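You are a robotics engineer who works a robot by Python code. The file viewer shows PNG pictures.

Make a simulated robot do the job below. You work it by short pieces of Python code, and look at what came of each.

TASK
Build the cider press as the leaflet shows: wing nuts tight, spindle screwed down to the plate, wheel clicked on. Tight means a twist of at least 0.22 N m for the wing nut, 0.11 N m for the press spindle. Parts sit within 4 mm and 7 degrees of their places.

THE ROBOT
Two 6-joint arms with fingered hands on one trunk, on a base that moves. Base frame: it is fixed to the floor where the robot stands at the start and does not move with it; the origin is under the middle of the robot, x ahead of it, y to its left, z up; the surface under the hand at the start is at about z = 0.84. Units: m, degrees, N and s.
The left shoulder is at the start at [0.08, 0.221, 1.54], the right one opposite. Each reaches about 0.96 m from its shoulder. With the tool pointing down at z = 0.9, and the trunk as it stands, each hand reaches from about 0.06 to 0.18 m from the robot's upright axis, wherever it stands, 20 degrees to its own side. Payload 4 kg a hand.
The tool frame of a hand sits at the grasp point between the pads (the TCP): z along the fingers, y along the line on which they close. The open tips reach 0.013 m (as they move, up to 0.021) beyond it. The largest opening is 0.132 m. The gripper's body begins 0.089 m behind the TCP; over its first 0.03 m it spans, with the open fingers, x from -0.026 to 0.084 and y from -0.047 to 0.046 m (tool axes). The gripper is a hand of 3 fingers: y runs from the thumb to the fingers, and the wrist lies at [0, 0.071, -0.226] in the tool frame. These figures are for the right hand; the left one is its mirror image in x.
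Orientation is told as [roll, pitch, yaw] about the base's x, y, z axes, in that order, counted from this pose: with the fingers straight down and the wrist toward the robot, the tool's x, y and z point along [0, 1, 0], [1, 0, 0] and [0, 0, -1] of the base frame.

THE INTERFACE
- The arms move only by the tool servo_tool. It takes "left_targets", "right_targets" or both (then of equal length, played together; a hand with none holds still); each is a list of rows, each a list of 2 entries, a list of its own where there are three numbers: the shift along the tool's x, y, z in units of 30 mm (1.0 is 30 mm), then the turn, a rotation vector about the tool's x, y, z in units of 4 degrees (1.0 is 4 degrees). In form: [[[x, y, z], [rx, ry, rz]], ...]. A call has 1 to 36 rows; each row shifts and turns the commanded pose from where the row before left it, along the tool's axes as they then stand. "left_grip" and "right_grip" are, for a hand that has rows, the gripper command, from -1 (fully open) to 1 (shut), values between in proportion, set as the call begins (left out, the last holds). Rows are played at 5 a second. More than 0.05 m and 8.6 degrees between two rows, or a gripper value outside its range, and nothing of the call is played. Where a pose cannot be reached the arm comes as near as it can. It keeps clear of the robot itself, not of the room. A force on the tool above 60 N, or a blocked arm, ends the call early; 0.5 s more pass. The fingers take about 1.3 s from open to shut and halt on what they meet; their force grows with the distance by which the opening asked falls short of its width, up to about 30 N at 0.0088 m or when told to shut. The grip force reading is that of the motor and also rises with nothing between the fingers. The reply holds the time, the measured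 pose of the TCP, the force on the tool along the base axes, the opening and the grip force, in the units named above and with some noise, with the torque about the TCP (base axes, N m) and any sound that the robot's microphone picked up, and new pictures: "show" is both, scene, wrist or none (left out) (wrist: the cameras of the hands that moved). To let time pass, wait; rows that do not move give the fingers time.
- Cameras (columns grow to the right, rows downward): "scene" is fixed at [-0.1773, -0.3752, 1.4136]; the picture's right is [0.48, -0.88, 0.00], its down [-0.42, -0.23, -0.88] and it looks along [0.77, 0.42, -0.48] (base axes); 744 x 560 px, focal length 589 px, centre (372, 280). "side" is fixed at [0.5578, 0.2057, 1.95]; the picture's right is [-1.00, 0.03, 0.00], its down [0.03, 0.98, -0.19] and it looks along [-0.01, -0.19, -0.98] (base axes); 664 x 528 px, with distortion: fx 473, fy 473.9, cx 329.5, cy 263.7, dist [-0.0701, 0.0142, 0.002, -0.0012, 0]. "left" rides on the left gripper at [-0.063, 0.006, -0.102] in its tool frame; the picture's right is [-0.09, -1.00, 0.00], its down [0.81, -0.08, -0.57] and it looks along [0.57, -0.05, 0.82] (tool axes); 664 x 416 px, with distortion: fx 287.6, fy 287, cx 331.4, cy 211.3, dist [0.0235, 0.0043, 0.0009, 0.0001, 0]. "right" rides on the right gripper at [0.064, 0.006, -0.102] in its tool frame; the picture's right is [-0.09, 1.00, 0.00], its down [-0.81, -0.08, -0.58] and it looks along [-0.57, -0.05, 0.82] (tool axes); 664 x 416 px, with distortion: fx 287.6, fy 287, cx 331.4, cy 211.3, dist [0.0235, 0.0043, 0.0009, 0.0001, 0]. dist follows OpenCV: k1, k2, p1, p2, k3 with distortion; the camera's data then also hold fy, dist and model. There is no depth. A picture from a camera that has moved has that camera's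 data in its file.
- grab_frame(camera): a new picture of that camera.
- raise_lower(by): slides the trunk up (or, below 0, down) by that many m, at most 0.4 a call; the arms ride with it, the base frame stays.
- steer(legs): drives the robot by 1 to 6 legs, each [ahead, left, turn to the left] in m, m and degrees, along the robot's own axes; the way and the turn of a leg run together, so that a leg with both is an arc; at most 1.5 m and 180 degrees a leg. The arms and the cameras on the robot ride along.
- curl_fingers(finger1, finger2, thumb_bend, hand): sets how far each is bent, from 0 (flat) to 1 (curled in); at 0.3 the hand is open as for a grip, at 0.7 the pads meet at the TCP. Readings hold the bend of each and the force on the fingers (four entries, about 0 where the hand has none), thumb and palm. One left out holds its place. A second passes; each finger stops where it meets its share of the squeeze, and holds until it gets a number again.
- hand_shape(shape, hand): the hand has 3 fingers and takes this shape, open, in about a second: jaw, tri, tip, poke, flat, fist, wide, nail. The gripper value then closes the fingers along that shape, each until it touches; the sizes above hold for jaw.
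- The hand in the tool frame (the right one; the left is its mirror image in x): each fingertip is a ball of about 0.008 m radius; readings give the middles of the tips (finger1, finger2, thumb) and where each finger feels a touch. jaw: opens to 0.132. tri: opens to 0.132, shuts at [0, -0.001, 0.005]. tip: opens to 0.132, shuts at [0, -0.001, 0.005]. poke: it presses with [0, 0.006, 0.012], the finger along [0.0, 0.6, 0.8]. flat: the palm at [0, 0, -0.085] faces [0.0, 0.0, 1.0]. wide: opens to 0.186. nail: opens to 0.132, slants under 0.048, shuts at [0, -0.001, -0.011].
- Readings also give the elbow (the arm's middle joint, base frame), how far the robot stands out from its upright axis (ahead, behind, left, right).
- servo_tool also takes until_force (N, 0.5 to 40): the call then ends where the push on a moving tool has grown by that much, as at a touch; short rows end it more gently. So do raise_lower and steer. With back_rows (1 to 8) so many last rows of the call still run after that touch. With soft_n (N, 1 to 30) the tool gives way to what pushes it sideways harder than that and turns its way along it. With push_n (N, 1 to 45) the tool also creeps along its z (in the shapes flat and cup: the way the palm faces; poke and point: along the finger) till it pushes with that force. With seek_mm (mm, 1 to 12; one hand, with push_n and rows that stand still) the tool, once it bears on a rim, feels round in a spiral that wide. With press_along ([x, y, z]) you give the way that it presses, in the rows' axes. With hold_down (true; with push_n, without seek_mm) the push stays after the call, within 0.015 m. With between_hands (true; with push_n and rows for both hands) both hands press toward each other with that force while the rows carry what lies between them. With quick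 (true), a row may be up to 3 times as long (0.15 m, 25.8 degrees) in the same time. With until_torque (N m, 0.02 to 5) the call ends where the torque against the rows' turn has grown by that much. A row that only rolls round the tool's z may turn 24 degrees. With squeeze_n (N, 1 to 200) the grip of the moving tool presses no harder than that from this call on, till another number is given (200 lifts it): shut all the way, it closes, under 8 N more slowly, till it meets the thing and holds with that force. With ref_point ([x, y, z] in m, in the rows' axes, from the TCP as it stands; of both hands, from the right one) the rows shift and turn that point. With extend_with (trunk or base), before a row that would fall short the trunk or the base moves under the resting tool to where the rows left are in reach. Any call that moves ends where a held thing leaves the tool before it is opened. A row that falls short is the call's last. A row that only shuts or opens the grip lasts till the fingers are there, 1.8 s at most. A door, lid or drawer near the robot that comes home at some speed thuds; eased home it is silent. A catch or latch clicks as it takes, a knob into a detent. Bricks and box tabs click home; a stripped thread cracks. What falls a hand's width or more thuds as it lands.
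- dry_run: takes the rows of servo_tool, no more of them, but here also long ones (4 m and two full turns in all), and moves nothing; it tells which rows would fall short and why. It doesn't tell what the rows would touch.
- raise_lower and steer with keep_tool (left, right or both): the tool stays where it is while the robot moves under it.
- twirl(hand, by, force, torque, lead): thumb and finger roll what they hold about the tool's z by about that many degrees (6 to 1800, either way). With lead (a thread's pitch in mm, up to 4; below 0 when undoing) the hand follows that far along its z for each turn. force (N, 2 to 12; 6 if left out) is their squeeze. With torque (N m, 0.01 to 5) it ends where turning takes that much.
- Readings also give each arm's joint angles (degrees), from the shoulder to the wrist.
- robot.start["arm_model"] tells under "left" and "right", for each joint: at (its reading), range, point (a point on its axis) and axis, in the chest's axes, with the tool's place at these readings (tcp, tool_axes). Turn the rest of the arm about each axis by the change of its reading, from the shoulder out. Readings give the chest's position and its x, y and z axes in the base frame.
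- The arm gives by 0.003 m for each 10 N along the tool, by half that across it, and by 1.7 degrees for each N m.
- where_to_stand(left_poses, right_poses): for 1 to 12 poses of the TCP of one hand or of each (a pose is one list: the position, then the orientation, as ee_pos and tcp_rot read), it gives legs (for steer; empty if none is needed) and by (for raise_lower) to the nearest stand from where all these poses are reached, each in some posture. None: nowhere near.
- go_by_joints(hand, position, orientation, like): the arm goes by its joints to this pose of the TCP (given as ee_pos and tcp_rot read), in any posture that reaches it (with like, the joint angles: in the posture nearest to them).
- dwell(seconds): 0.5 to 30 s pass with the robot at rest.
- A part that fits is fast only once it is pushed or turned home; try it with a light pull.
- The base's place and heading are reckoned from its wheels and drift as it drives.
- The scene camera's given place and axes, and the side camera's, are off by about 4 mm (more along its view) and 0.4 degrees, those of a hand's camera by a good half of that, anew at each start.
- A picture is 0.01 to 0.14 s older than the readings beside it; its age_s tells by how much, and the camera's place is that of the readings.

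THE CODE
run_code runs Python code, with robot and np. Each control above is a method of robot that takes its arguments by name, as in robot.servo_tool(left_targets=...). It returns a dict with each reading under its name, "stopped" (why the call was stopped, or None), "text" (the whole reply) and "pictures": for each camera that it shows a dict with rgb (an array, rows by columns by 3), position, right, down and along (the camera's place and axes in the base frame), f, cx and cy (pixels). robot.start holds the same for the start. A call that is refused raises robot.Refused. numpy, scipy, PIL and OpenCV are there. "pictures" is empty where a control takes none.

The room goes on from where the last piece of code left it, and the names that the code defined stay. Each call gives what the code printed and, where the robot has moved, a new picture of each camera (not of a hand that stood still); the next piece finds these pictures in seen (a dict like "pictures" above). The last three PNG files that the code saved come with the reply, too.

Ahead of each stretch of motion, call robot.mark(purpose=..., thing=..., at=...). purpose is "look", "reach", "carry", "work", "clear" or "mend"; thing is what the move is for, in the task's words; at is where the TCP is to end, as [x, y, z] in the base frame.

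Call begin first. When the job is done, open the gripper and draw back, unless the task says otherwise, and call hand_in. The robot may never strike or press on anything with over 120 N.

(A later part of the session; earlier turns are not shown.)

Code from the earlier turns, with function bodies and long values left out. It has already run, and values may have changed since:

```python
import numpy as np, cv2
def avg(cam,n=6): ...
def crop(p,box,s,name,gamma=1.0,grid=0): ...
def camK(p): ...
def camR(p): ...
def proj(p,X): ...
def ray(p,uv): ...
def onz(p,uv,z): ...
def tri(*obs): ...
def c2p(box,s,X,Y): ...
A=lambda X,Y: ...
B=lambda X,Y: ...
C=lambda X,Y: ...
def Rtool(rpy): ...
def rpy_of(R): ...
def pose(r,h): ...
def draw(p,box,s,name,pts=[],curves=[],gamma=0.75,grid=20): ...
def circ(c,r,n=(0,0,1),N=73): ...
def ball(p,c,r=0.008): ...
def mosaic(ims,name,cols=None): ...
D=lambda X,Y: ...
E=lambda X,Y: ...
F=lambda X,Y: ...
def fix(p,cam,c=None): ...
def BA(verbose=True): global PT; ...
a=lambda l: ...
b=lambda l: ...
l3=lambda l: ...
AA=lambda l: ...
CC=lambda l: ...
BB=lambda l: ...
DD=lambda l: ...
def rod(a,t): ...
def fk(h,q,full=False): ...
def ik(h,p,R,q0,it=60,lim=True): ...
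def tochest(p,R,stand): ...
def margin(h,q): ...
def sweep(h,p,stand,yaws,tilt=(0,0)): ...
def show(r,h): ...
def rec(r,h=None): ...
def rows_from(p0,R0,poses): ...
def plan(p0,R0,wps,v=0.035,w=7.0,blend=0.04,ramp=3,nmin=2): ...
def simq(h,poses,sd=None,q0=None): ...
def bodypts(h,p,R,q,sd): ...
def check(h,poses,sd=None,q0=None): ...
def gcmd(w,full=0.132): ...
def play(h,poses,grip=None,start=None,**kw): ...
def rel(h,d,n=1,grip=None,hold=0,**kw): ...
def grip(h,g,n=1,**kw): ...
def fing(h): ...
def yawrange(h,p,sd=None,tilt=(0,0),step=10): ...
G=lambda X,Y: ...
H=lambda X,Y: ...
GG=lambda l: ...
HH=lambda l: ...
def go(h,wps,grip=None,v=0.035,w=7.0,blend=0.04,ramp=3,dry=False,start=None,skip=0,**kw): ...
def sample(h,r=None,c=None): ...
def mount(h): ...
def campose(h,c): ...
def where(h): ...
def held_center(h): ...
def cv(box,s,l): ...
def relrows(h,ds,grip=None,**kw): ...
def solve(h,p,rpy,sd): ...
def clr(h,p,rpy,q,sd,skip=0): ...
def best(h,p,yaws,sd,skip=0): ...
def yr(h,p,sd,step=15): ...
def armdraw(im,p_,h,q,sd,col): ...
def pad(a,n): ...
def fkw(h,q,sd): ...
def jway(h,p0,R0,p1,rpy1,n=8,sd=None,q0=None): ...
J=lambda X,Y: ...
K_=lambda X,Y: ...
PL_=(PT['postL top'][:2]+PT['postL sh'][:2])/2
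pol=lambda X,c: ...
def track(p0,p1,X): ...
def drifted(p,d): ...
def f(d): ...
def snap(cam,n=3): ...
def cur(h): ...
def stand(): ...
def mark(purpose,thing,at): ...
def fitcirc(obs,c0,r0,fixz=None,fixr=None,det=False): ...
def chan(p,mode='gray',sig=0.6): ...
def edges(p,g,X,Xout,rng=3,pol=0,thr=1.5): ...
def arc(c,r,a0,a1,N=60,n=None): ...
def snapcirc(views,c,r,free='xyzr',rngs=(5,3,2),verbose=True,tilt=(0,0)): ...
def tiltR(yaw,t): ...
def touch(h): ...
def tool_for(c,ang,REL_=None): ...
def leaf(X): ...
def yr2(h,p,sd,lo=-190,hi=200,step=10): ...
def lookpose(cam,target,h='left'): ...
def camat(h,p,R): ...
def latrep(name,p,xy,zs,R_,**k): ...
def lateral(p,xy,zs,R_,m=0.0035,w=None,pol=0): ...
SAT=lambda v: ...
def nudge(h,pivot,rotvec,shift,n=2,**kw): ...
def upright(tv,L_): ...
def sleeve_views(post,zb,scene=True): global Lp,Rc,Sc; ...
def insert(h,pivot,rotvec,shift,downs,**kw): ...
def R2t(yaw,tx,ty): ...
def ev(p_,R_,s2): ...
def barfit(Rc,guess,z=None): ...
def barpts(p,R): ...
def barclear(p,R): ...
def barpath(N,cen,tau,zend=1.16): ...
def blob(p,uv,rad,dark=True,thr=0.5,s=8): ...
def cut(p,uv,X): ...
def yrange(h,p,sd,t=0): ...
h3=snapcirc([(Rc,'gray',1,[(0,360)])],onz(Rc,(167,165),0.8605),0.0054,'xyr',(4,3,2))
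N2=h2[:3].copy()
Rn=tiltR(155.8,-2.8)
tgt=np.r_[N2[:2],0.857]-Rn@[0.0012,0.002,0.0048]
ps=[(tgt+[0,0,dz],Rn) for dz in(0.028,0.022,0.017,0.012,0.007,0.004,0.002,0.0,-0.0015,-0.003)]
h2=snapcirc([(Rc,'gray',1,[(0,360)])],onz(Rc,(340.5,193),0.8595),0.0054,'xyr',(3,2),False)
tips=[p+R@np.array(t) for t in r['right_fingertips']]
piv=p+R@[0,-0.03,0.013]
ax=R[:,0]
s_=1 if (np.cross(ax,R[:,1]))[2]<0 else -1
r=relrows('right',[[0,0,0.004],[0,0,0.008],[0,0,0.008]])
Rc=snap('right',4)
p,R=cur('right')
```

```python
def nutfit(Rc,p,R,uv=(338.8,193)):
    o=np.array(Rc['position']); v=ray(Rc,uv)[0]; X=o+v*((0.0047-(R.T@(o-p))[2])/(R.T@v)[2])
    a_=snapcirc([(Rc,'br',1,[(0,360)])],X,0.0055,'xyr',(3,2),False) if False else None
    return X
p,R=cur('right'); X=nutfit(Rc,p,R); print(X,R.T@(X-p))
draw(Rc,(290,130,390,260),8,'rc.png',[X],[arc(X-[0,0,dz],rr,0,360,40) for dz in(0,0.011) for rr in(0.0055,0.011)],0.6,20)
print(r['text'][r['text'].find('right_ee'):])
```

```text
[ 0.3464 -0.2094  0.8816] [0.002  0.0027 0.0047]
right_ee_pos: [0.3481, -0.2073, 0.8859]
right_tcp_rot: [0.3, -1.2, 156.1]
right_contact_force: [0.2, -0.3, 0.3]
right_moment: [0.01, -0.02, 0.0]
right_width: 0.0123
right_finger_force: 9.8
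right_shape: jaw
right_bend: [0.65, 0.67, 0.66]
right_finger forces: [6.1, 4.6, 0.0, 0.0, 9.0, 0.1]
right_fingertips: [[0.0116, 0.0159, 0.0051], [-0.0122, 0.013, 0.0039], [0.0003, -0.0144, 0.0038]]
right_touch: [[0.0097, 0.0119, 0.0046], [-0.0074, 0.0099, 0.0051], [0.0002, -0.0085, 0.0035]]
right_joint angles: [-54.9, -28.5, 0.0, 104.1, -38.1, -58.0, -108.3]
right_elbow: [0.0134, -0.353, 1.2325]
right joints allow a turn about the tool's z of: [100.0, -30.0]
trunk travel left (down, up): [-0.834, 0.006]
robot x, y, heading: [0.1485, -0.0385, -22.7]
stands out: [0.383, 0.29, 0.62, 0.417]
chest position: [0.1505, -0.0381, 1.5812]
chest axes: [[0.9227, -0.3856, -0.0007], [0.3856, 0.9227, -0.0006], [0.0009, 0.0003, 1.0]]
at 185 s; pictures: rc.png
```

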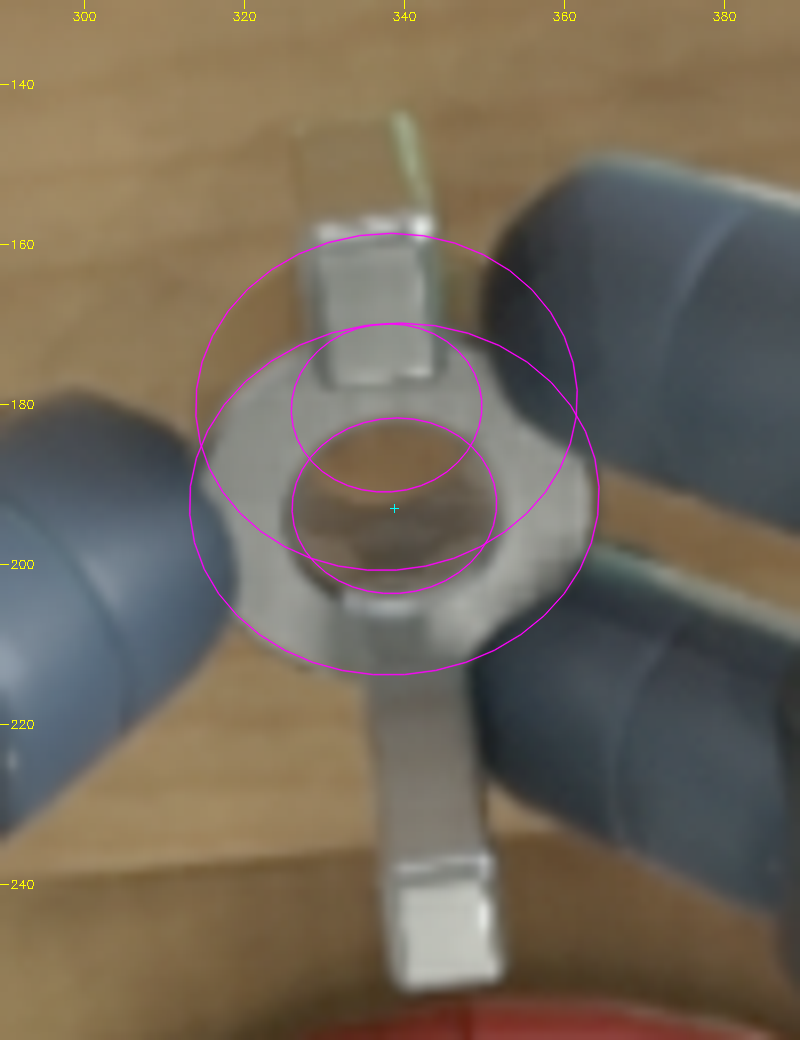

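```python
NT=np.array([0.0018,0.0025,0.0047]); axn=R.T@[0,0,-1.]; print(axn)
Rr=rod([0,0,1],np.radians(197-155.8))@R
PLh=np.array([0.6428,0.1220,1.1175])
def tcp_for(post,Rr,h,nt): return post+[0,0,0.011+h]-Rr@nt
hov=tcp_for(PLh,Rr,0.028,NT)+0.013*Rr[:,1]*[1,1,0]; print(hov)
Rm=rod([0,0,1],np.radians(15))@R
wps=[((0.365,-0.185,1.03),None),((0.47,-0.01,1.175),Rm),(hov+[-0.03,-0.02,0.012],rod([0,0,1],np.radians(38))@R),(hov,Rr)]
r=go('right',wps,blend=[0.08,0.08,0.02],v=0.032,w=6,ramp=4)
p,R=where('right'); print(r['right_finger forces'],r['right_fingertips'],r.get('right_touch'))
Rc=snap('right',5); Lc=snap('left',4)
draw(Rc,(250,100,430,280),6,'rc.png',[PLh],[arc(PLh,0.005,0,360,30)],0.6,20); crop(Lc,(330,210,450,330),6,'lc.png',0.7,10)
```

```text
[-0.0049 -0.0195  0.9998]
[0.6323 0.1207 1.1611]
rows 23 unreach [] min margin 14 post clear 0.109 q end [ -64.   34.   78.  -15.  -76. -158.]
t=190.9 stopped: None | pos [0.6313 0.1228 1.161 ] rot [0.3, -1.1, -163.0] F [-0.4, -0.3, -0.4] M [0.01, 0.04, -0.02] w 0.0126 gf 11.6
    right joints allow a turn about the tool's z of: [90.0, -10.0]
right cam-pose [0.6336 0.1207 1.1602] [   0.26   -1.13 -163.28]
[8.2, 4.5, 0.0, 0.1, 10.8, 0.0] [[0.0116, 0.0159, 0.0051], [-0.012, 0.0119, 0.0046], [0.0003, -0.0144, 0.0038]] [[0.0093, 0.0099, 0.0042], [-0.0072, 0.0097, 0.0053], [0.0019, -0.0082, 0.0042]]
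at 191 s; pictures: scene, right, side, rc.png, lc.png
```

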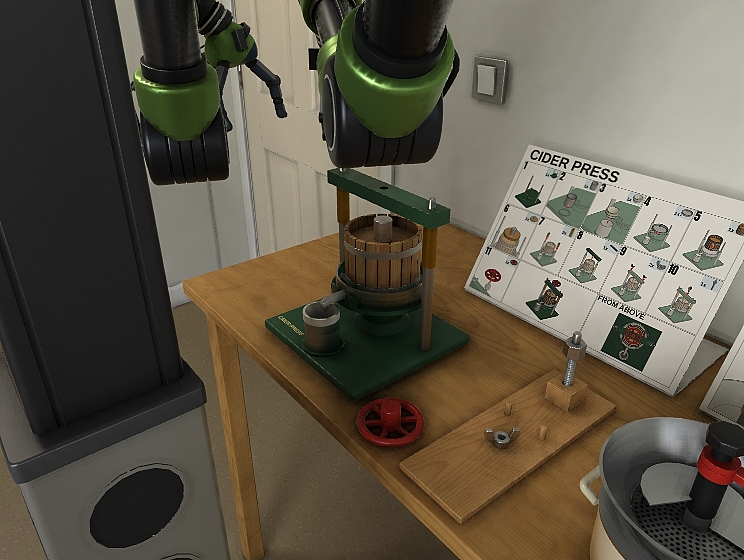

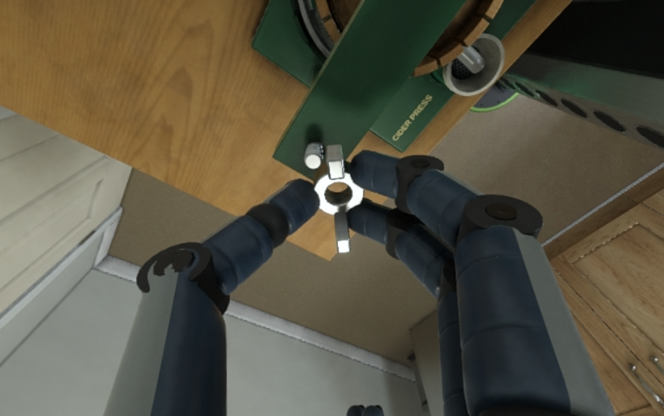

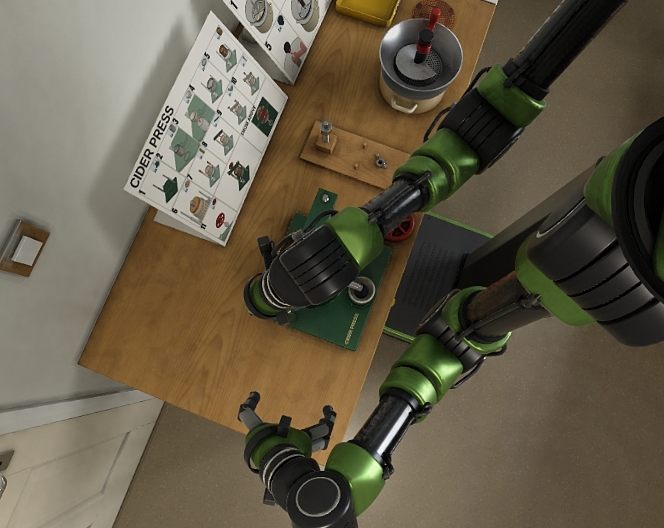

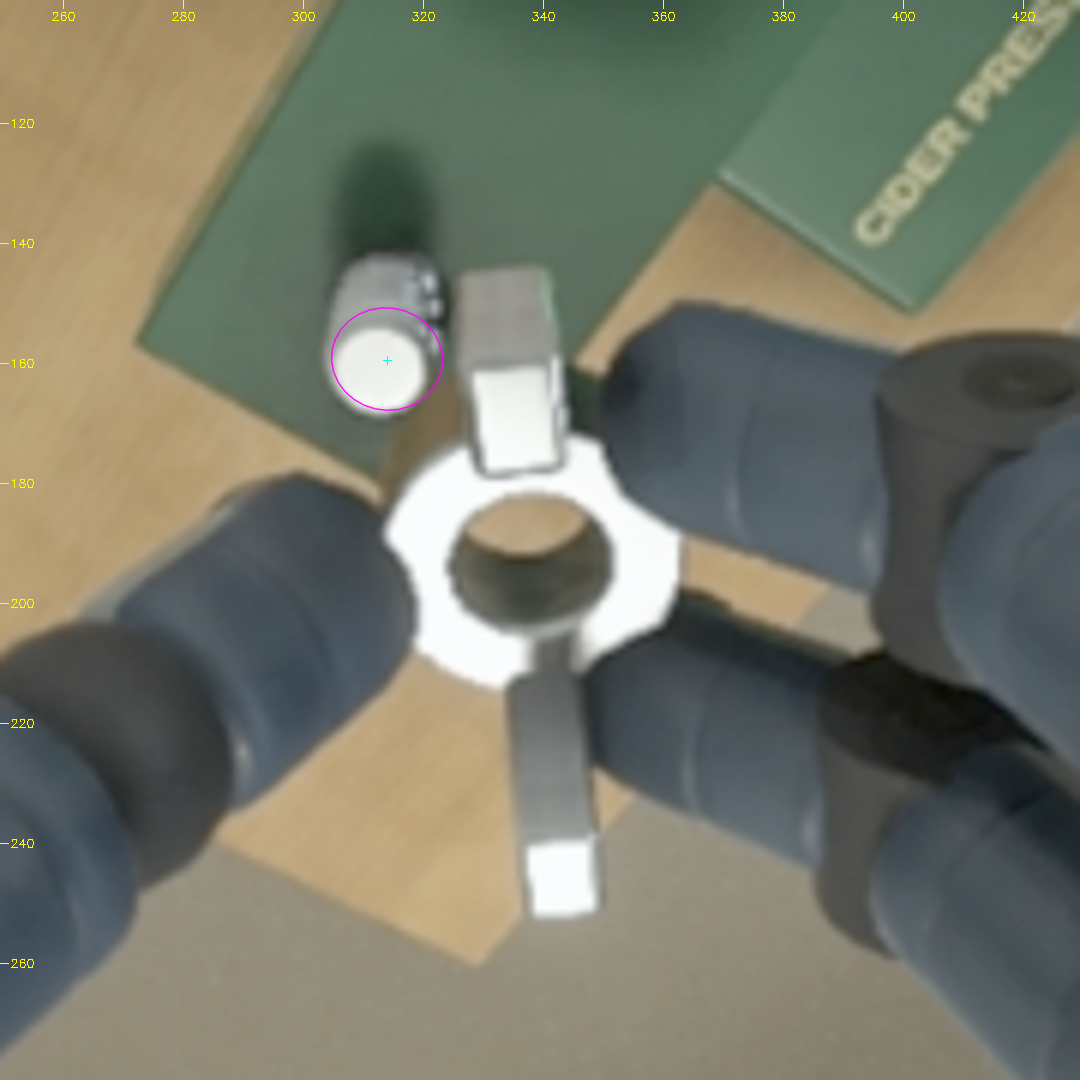

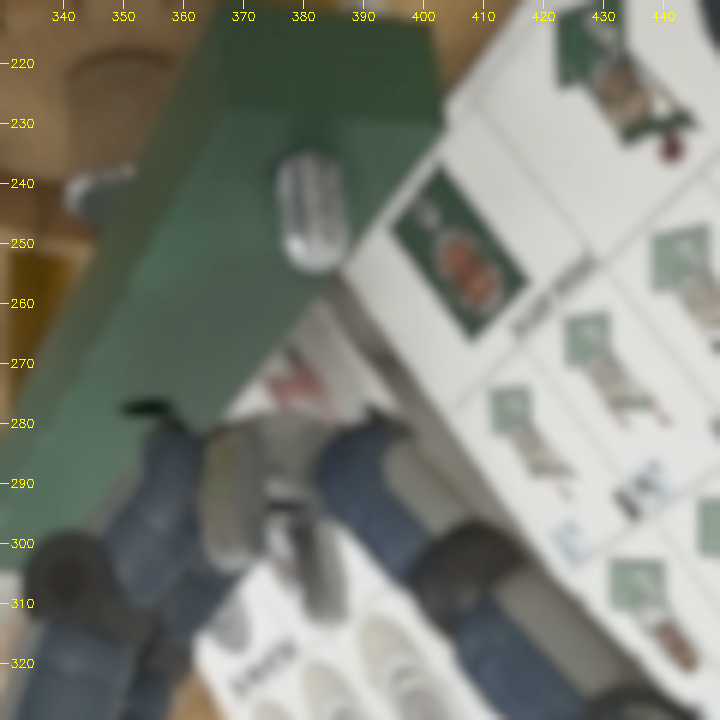

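```python
pt=snapcirc([(Rc,'gray',-1,[(0,360)])],onz(Rc,(312.6,161),1.1175),0.004,'xyr',(3,2))
X=nutfit(Rc,p,R,(338.1,193.4)); NT=R.T@(X-p); print(NT)
tg=tcp_for(pt[:3],R,0.003,NT); print(tg, tg-p)
r=go('right',[(tg+[0,0,0.010],None),(tg,None)],blend=0.008,v=0.008,ramp=2)
p,R=where('right'); print(r['right_finger forces'])
Rc=snap('right',5); Lc=snap('left',6); Sc=snap('scene',6)
draw(Rc,(280,120,400,260),7,'rc.png',[pt[:3]],[arc(pt[:3],0.004,0,360,30)],0.6,20); crop(Lc,(350,220,420,300),12,'lc.png',0.7,10); crop(Sc,(315,135,375,190),14,'sc.png',0.7,10)
```

```text
fit [0.6433 0.1233 1.1175 0.0041] tilt [0. 0.] n 90 med 0.00
[0.0018 0.0024 0.0047]
[0.6452 0.1257 1.1361] [ 0.0116  0.0049 -0.0241]
rows 6 unreach [] min margin 15 post clear 0.084 q end [ -63.   35.   73.  -15.  -72. -156.]
t=192.7 stopped: None | pos [0.643  0.1268 1.1379] rot [0.3, -1.1, -163.0] F [0.3, 0.1, -0.9] M [0.01, -0.04, 0.02] w 0.0126 gf 10.7
    right joints allow a turn about the tool's z of: [100.0, -10.0]
right cam-pose [0.6438 0.1241 1.1368] [   0.3    -1.14 -163.24]
[8.1, 4.4, 0.0, 0.0, 10.7, 0.0]
at 193 s; pictures: scene, right, side, rc.png, lc.png, sc.png
```

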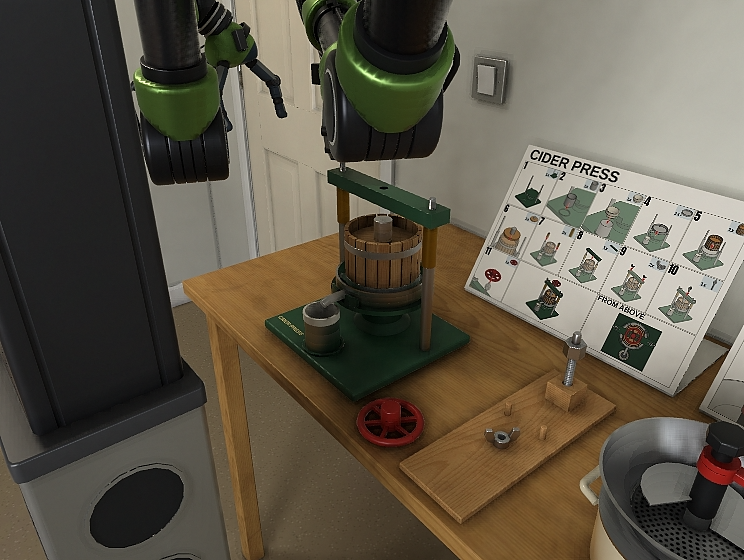

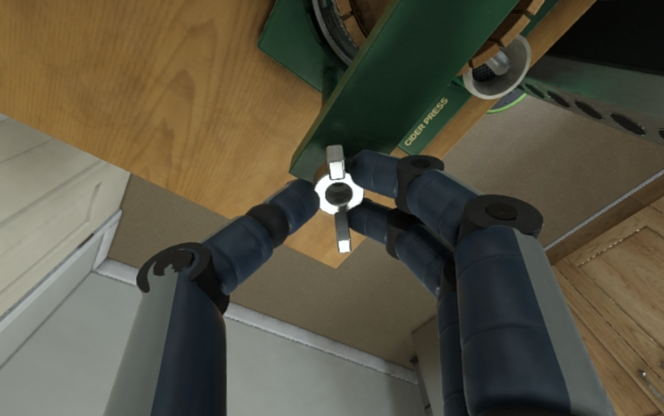

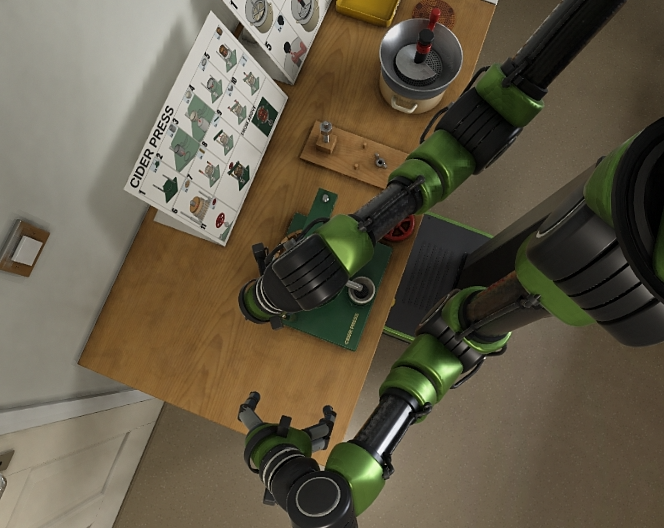

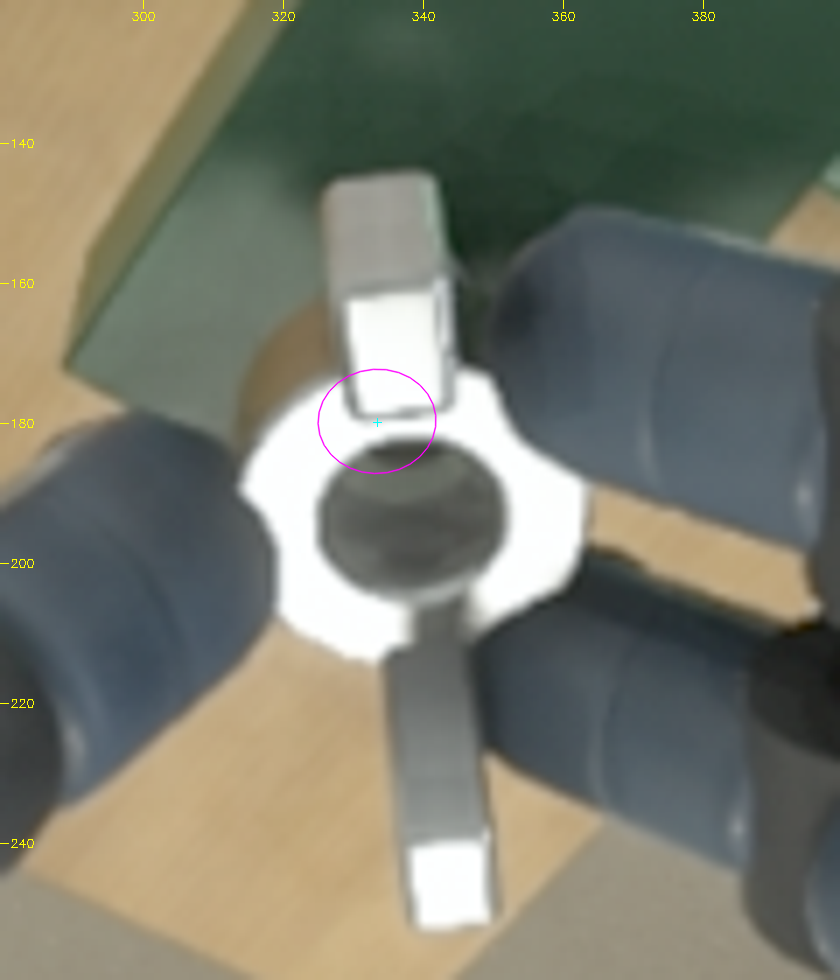

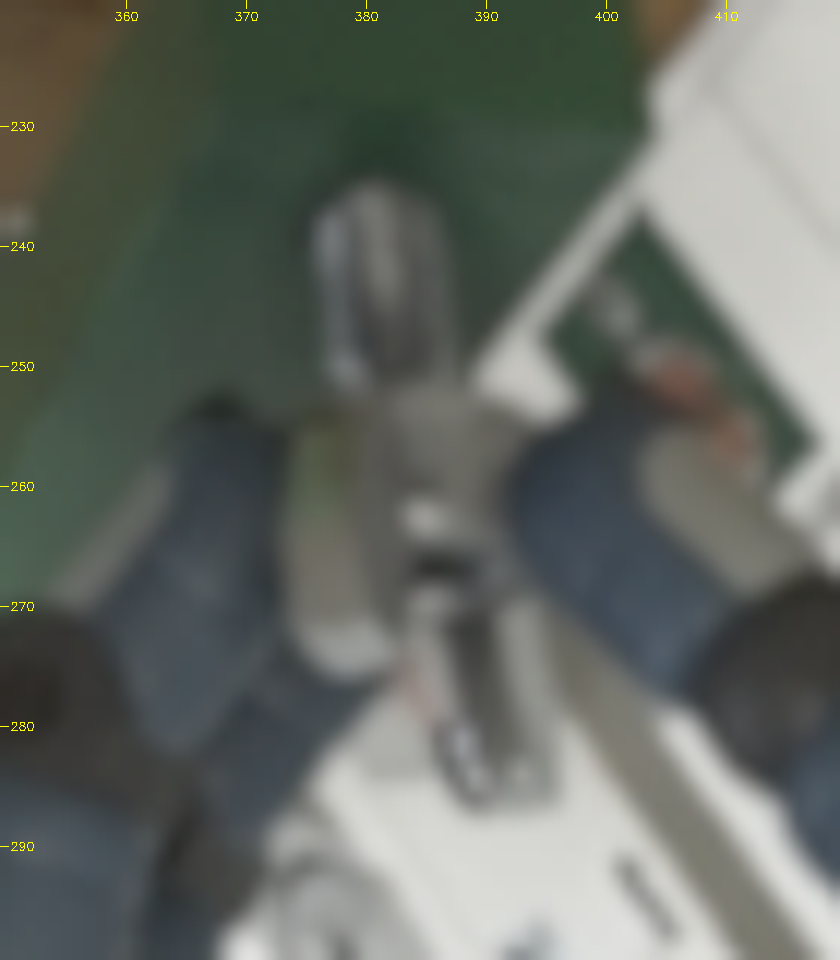

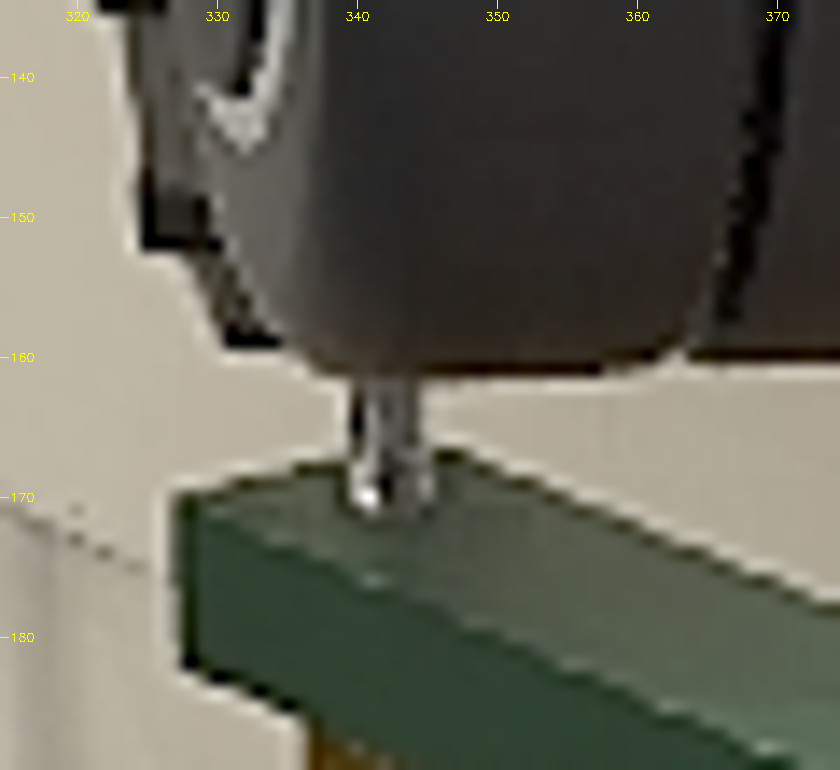

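```python
Rprev=dict(Rc); Rprev['position']=np.array(Rc['position'])+np.array([0.6336,0.1207,1.1602])-p
c0=onz(Rprev,(272.3,156.6),1.1015); t0=onz(Rprev,(312.6,161),1.1175); c1=onz(Rc,(288.6,171.9),1.1015)
post=t0+(c1-c0); X=nutfit(Rc,p,R,(338.1,193.6)); print(c1-c0,post,X,'nut-post',X-post,R.T@(X-post))
draw(Rc,(280,140,380,220),10,'rc.png',[post],[arc(post,0.004,0,360,30),arc(X-[0,0,0.011],0.0055,0,360,30)],0.5,20);
```

```text
[-0.0014 -0.0006  0.    ] [0.642  0.1223 1.1175] [0.642  0.1218 1.1322] nut-post [-0.     -0.0006  0.0147] [ 0.0006  0.0005 -0.0147]
at 193 s; pictures: rc.png
```

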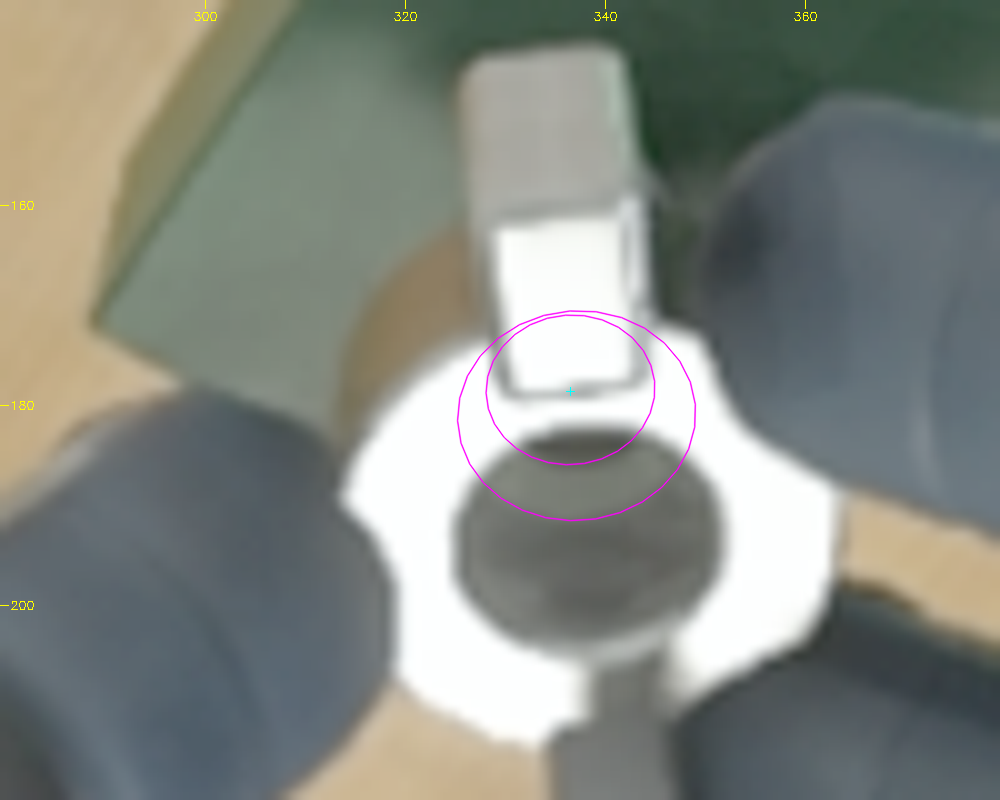

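```python
r=relrows('right',[[0.0003,0.0006,-0.001]]+[[0,0,-0.0015]]*8,until_force=2.5)
p,R=where('right'); print(r['right_finger forces'])
Rc=snap('right',5); Lc=snap('left',6)
ims=[draw(Rc,(280,140,380,260),7,'x.png',[],[],0.5,20),draw(Lc,(350,220,420,290),12,'x.png',[],[],0.7,10)]; mosaic(ims,'m.png')
```

```text
t=195.0 stopped: None | pos [0.6428 0.1282 1.1234] rot [0.3, -1.1, -163.0] F [1.3, 0.5, 0.3] M [-0.02, 0.01, -0.01] w 0.0127 gf 12.5
    right joints allow a turn about the tool's z of: [90.0, -10.0]
right cam-pose [0.6441 0.1263 1.1228] [   0.19   -1.1  -163.24]
[8.1, 4.8, 0.0, 0.0, 11.3, 0.0]
at 195 s; pictures: scene, right, side, x.png, m.png
```

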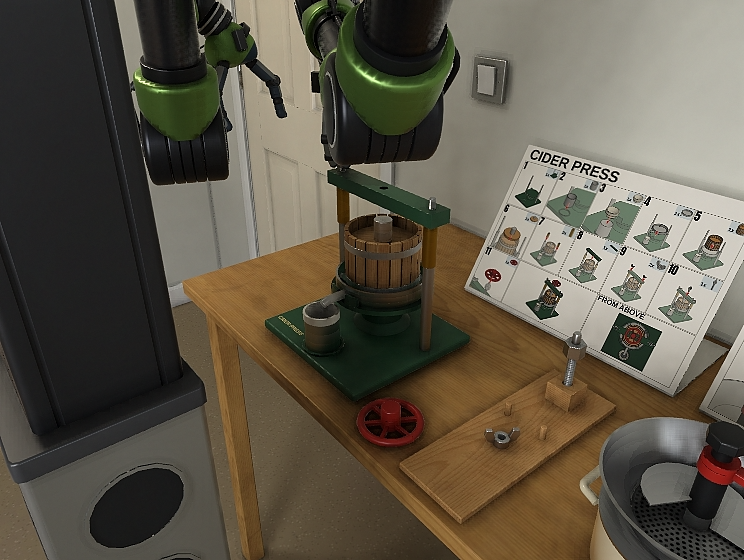

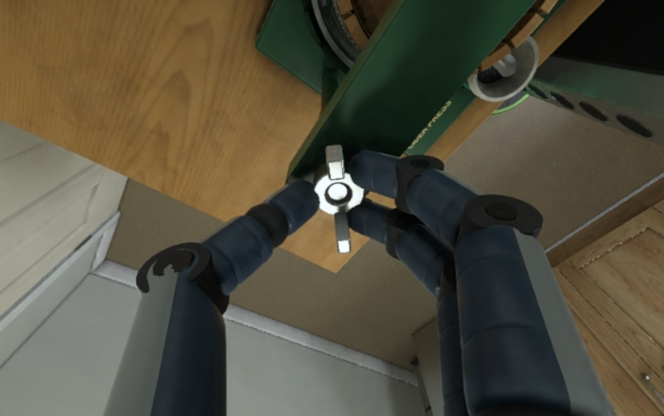

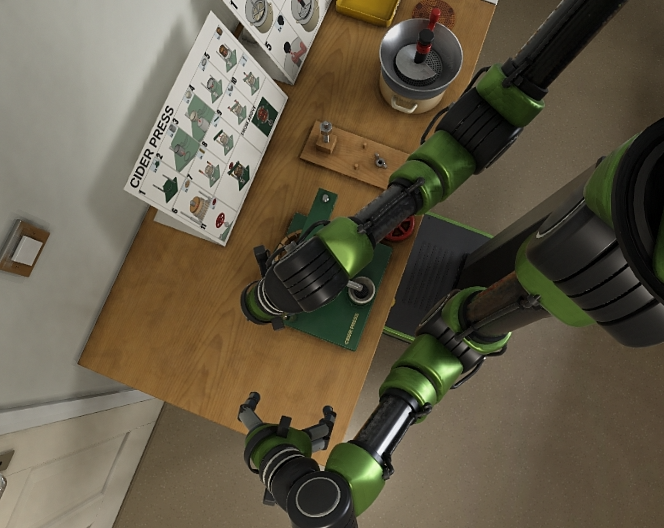

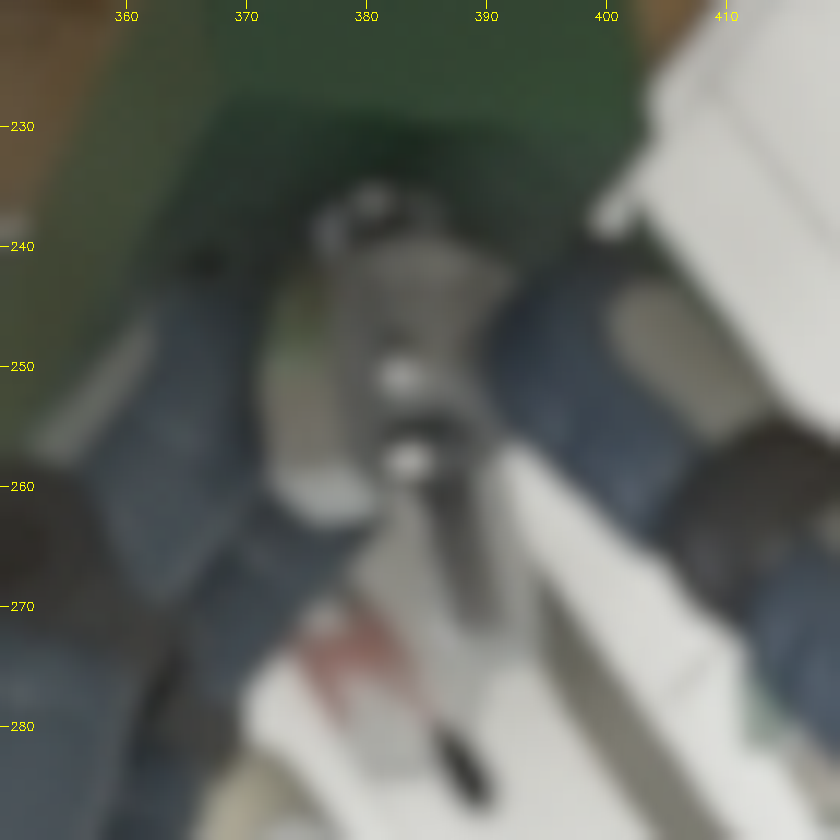

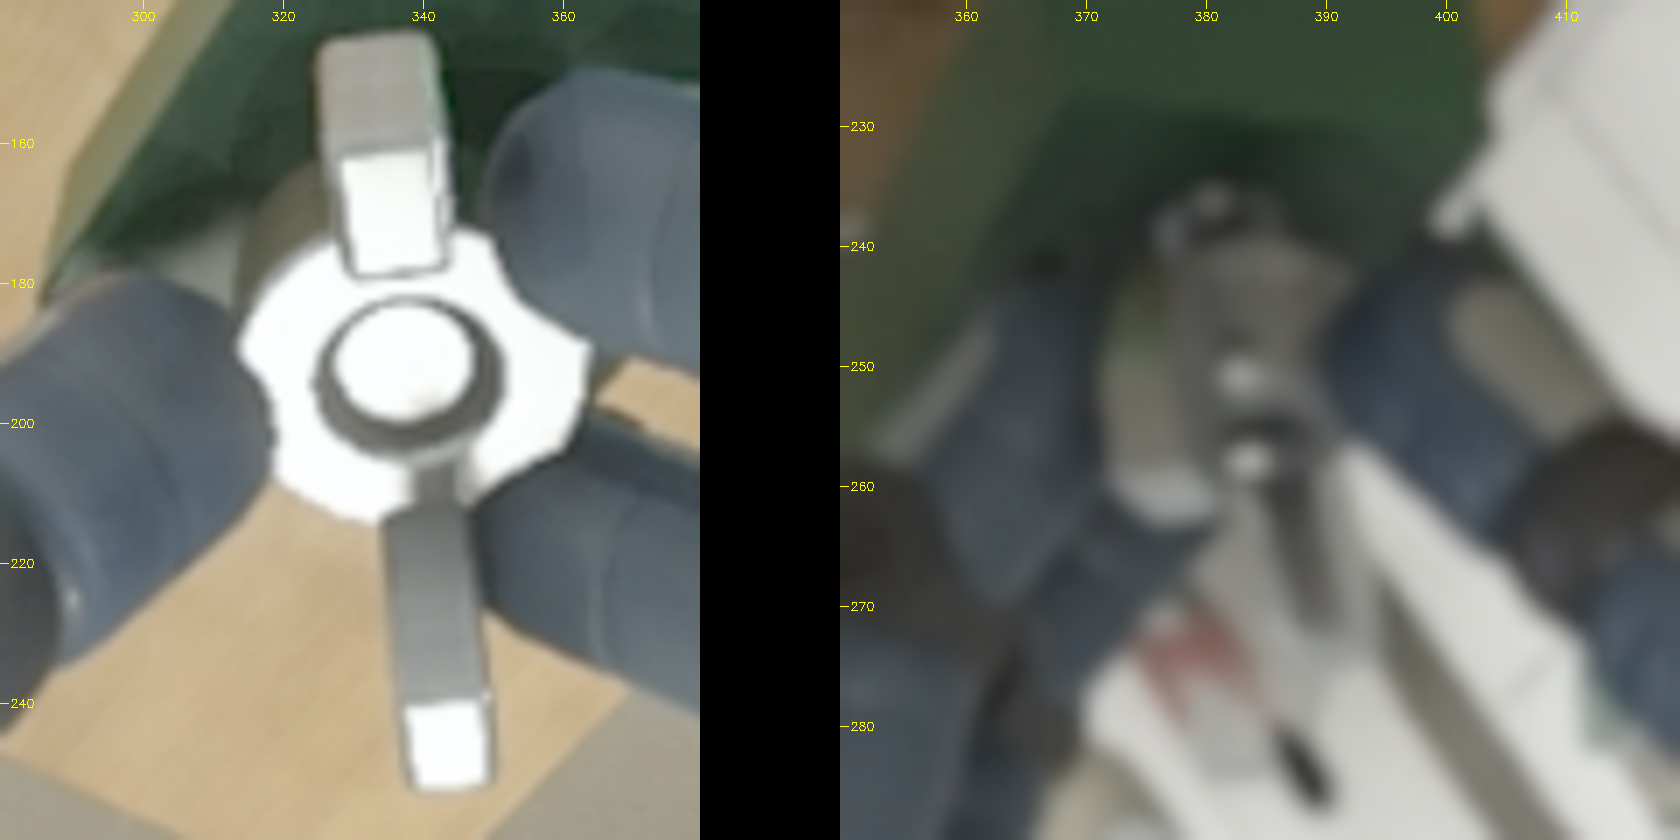

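```python
r=relrows('right',[[0,0,-0.001]]*6,until_force=2.5)
p,R=where('right'); print(r['right_finger forces'],r.get('right_touch'))
Rc=snap('right',5); Lc=snap('left',6)
ims=[draw(Rc,(280,140,380,260),7,'x.png',[],[],0.5,20),draw(Lc,(350,220,420,290),12,'x.png',[],[],0.7,10)]; mosaic(ims,'m.png')
```

```text
t=196.0 stopped: stopped in row 2 (right hand): the force on the tool changed by as much as was asked; the commanded pose now lies on the row's line, as far along as the tool got | pos [0.643  0.1271 1.123 ] rot [0.3, -1.1, -163.1] F [0.4, 1.6, -0.4] M [-0.01, 0.02, -0.02] w 0.0122 gf 9.7
    right joints allow a turn about the tool's z of: [90.0, -10.0] / stopped in row 2 (right hand): the force on the tool changed by as much as was asked; the commanded pose now lies on the row's line, as far along as the tool got
right cam-pose [0.6447 0.1255 1.1229] [   0.29   -1.08 -163.28]
[6.6, 4.3, 0.1, 0.0, 8.9, 0.0] [[0.0082, 0.0101, 0.0038], [-0.0072, 0.0086, 0.0047], [0.002, -0.0088, 0.0037]]
at 196 s; pictures: scene, side, x.png, m.png
```

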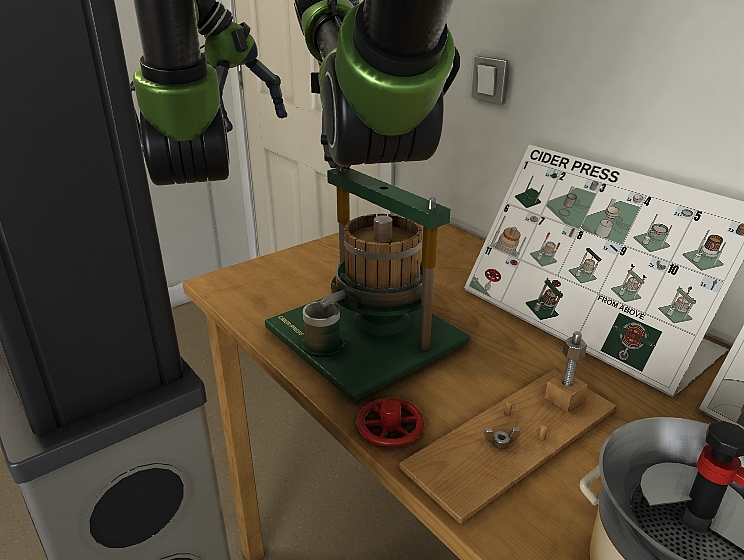

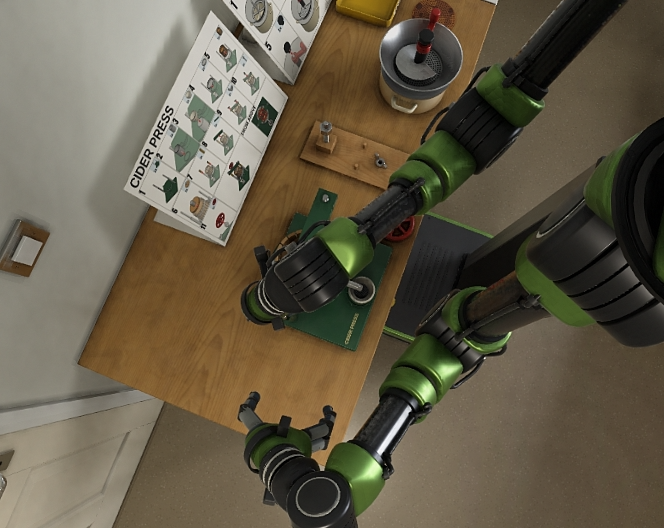

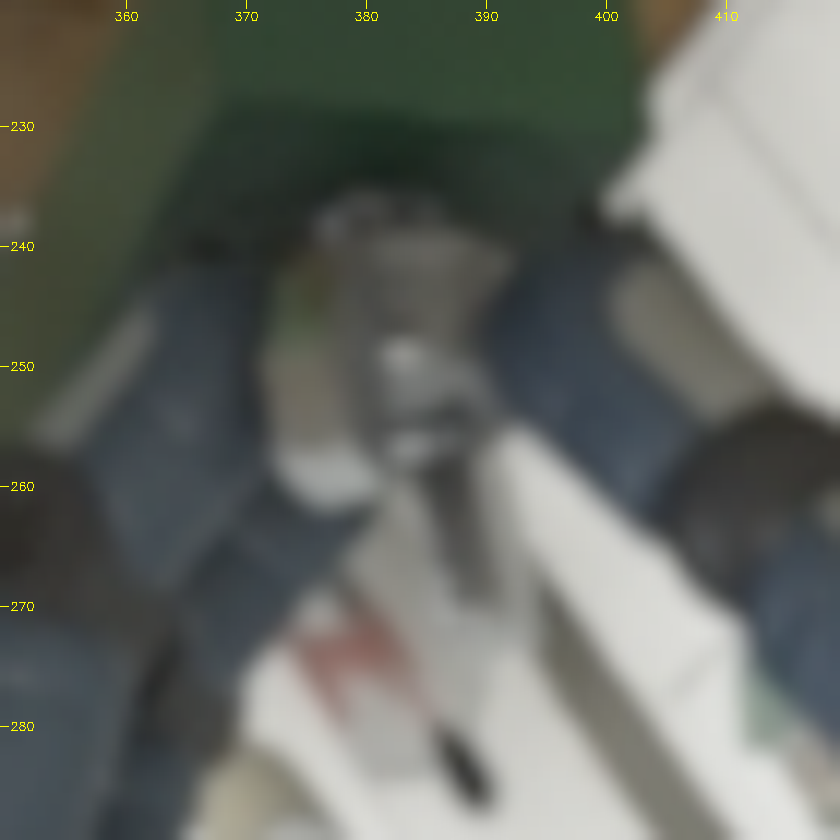

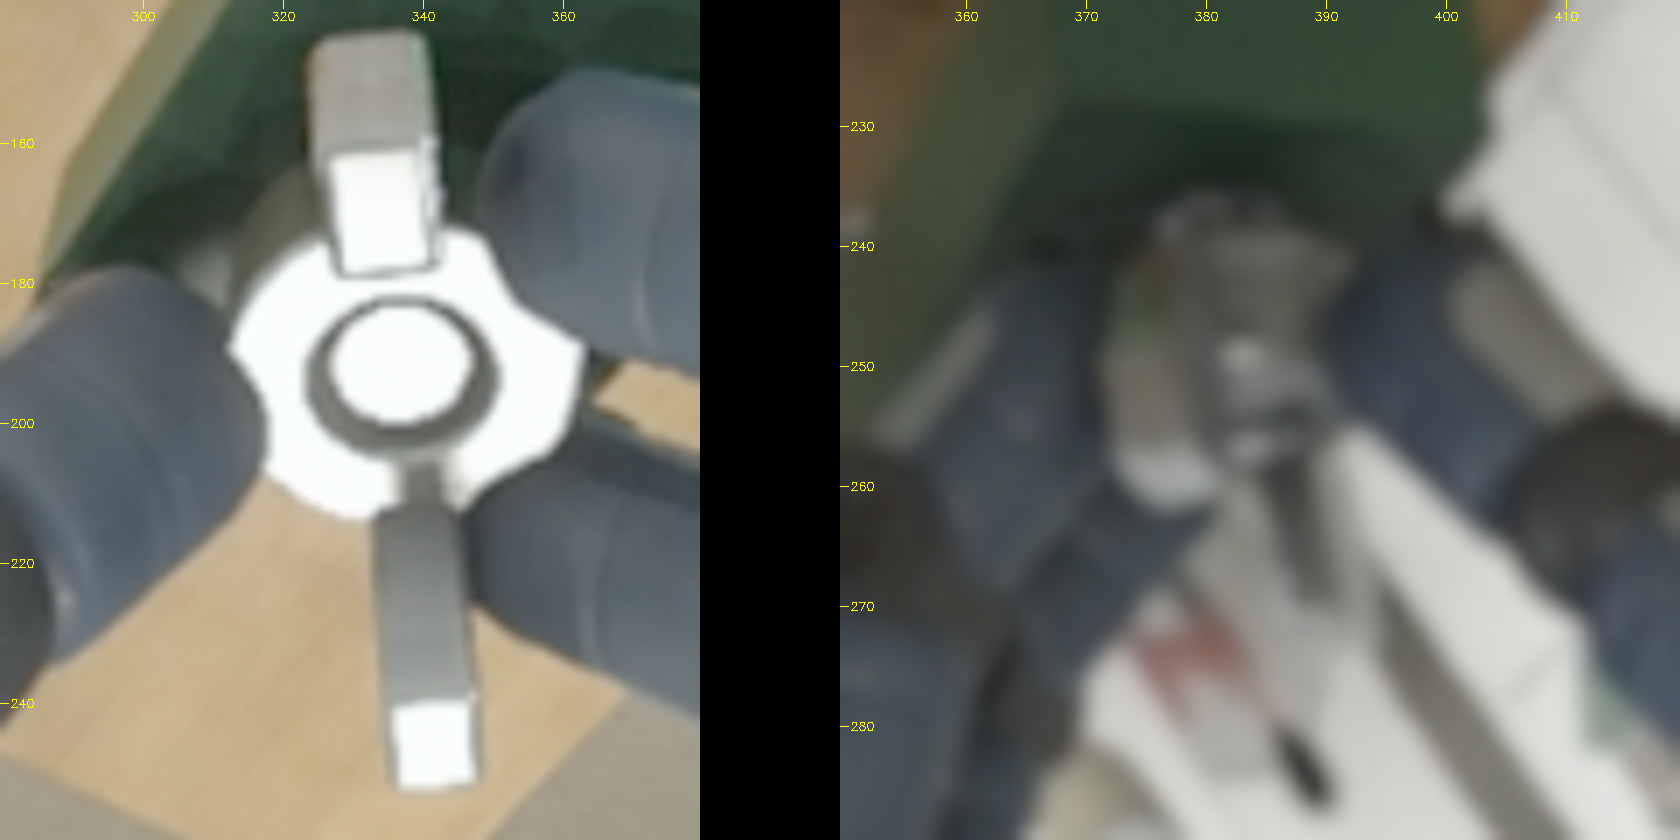

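```python
def turn(h,axis_pt,degs,pitch=0.0015,extra=0.0,**kw):
    p,R=cur(h); ps=[]; tot=np.cumsum(degs)
    for i,d in enumerate(tot):
        Q=rod([0,0,1],np.radians(-d)); ps.append((axis_pt+Q@(p-axis_pt)-[0,0,pitch*d/360+extra*min(1,(i+1)/2)],Q@R))
    qs=check(h,ps); assert all(ok for _,ok in qs)
    return play(h,ps,**kw)
p,R=cur('right'); NT=np.array([0.0017,0.002,0.0047]); AX=p+R@NT; print(AX)
mark('work','wing nut',p)
r=turn('right',AX,[4,7]+[8.2]*8+[6,3],extra=0.0007,until_torque=0.16)
p,R=where('right'); print(r['right_finger forces'],r.get('right_touch'), p+R@NT)
Rc=snap('right',5); Lc=snap('left',6)
ims=[draw(Rc,(280,140,380,260),7,'x.png',[],[],0.5,20),draw(Lc,(350,220,420,290),12,'x.png',[],[],0.7,10)]; mosaic(ims,'m.png')
```

```text
[0.6432 0.1233 1.1182]
rows 12 unreach [] min margin 11 post clear 0.070 q end [ -66.   53.   37.  -37. -104.  -73.]
t=198.8 stopped: None | pos [0.6438 0.1236 1.1221] rot [0.4, -1.0, 111.8] F [-1.2, -1.3, 0.3] M [0.0, 0.02, 0.02] w 0.0128 gf 14.1
    right joints allow a turn about the tool's z of: [10.0, -100.0]
right cam-pose [0.6463 0.1212 1.1221] [  0.42  -1.   111.52]
[10.2, 5.0, 0.0, 0.0, 13.9, 0.0] [[0.0088, 0.01, 0.004], [-0.0091, 0.0066, 0.0049], [0.0013, -0.0094, 0.0039]] [0.6439 0.1225 1.1175]
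at 199 s; pictures: scene, right, side, x.png, m.png
```

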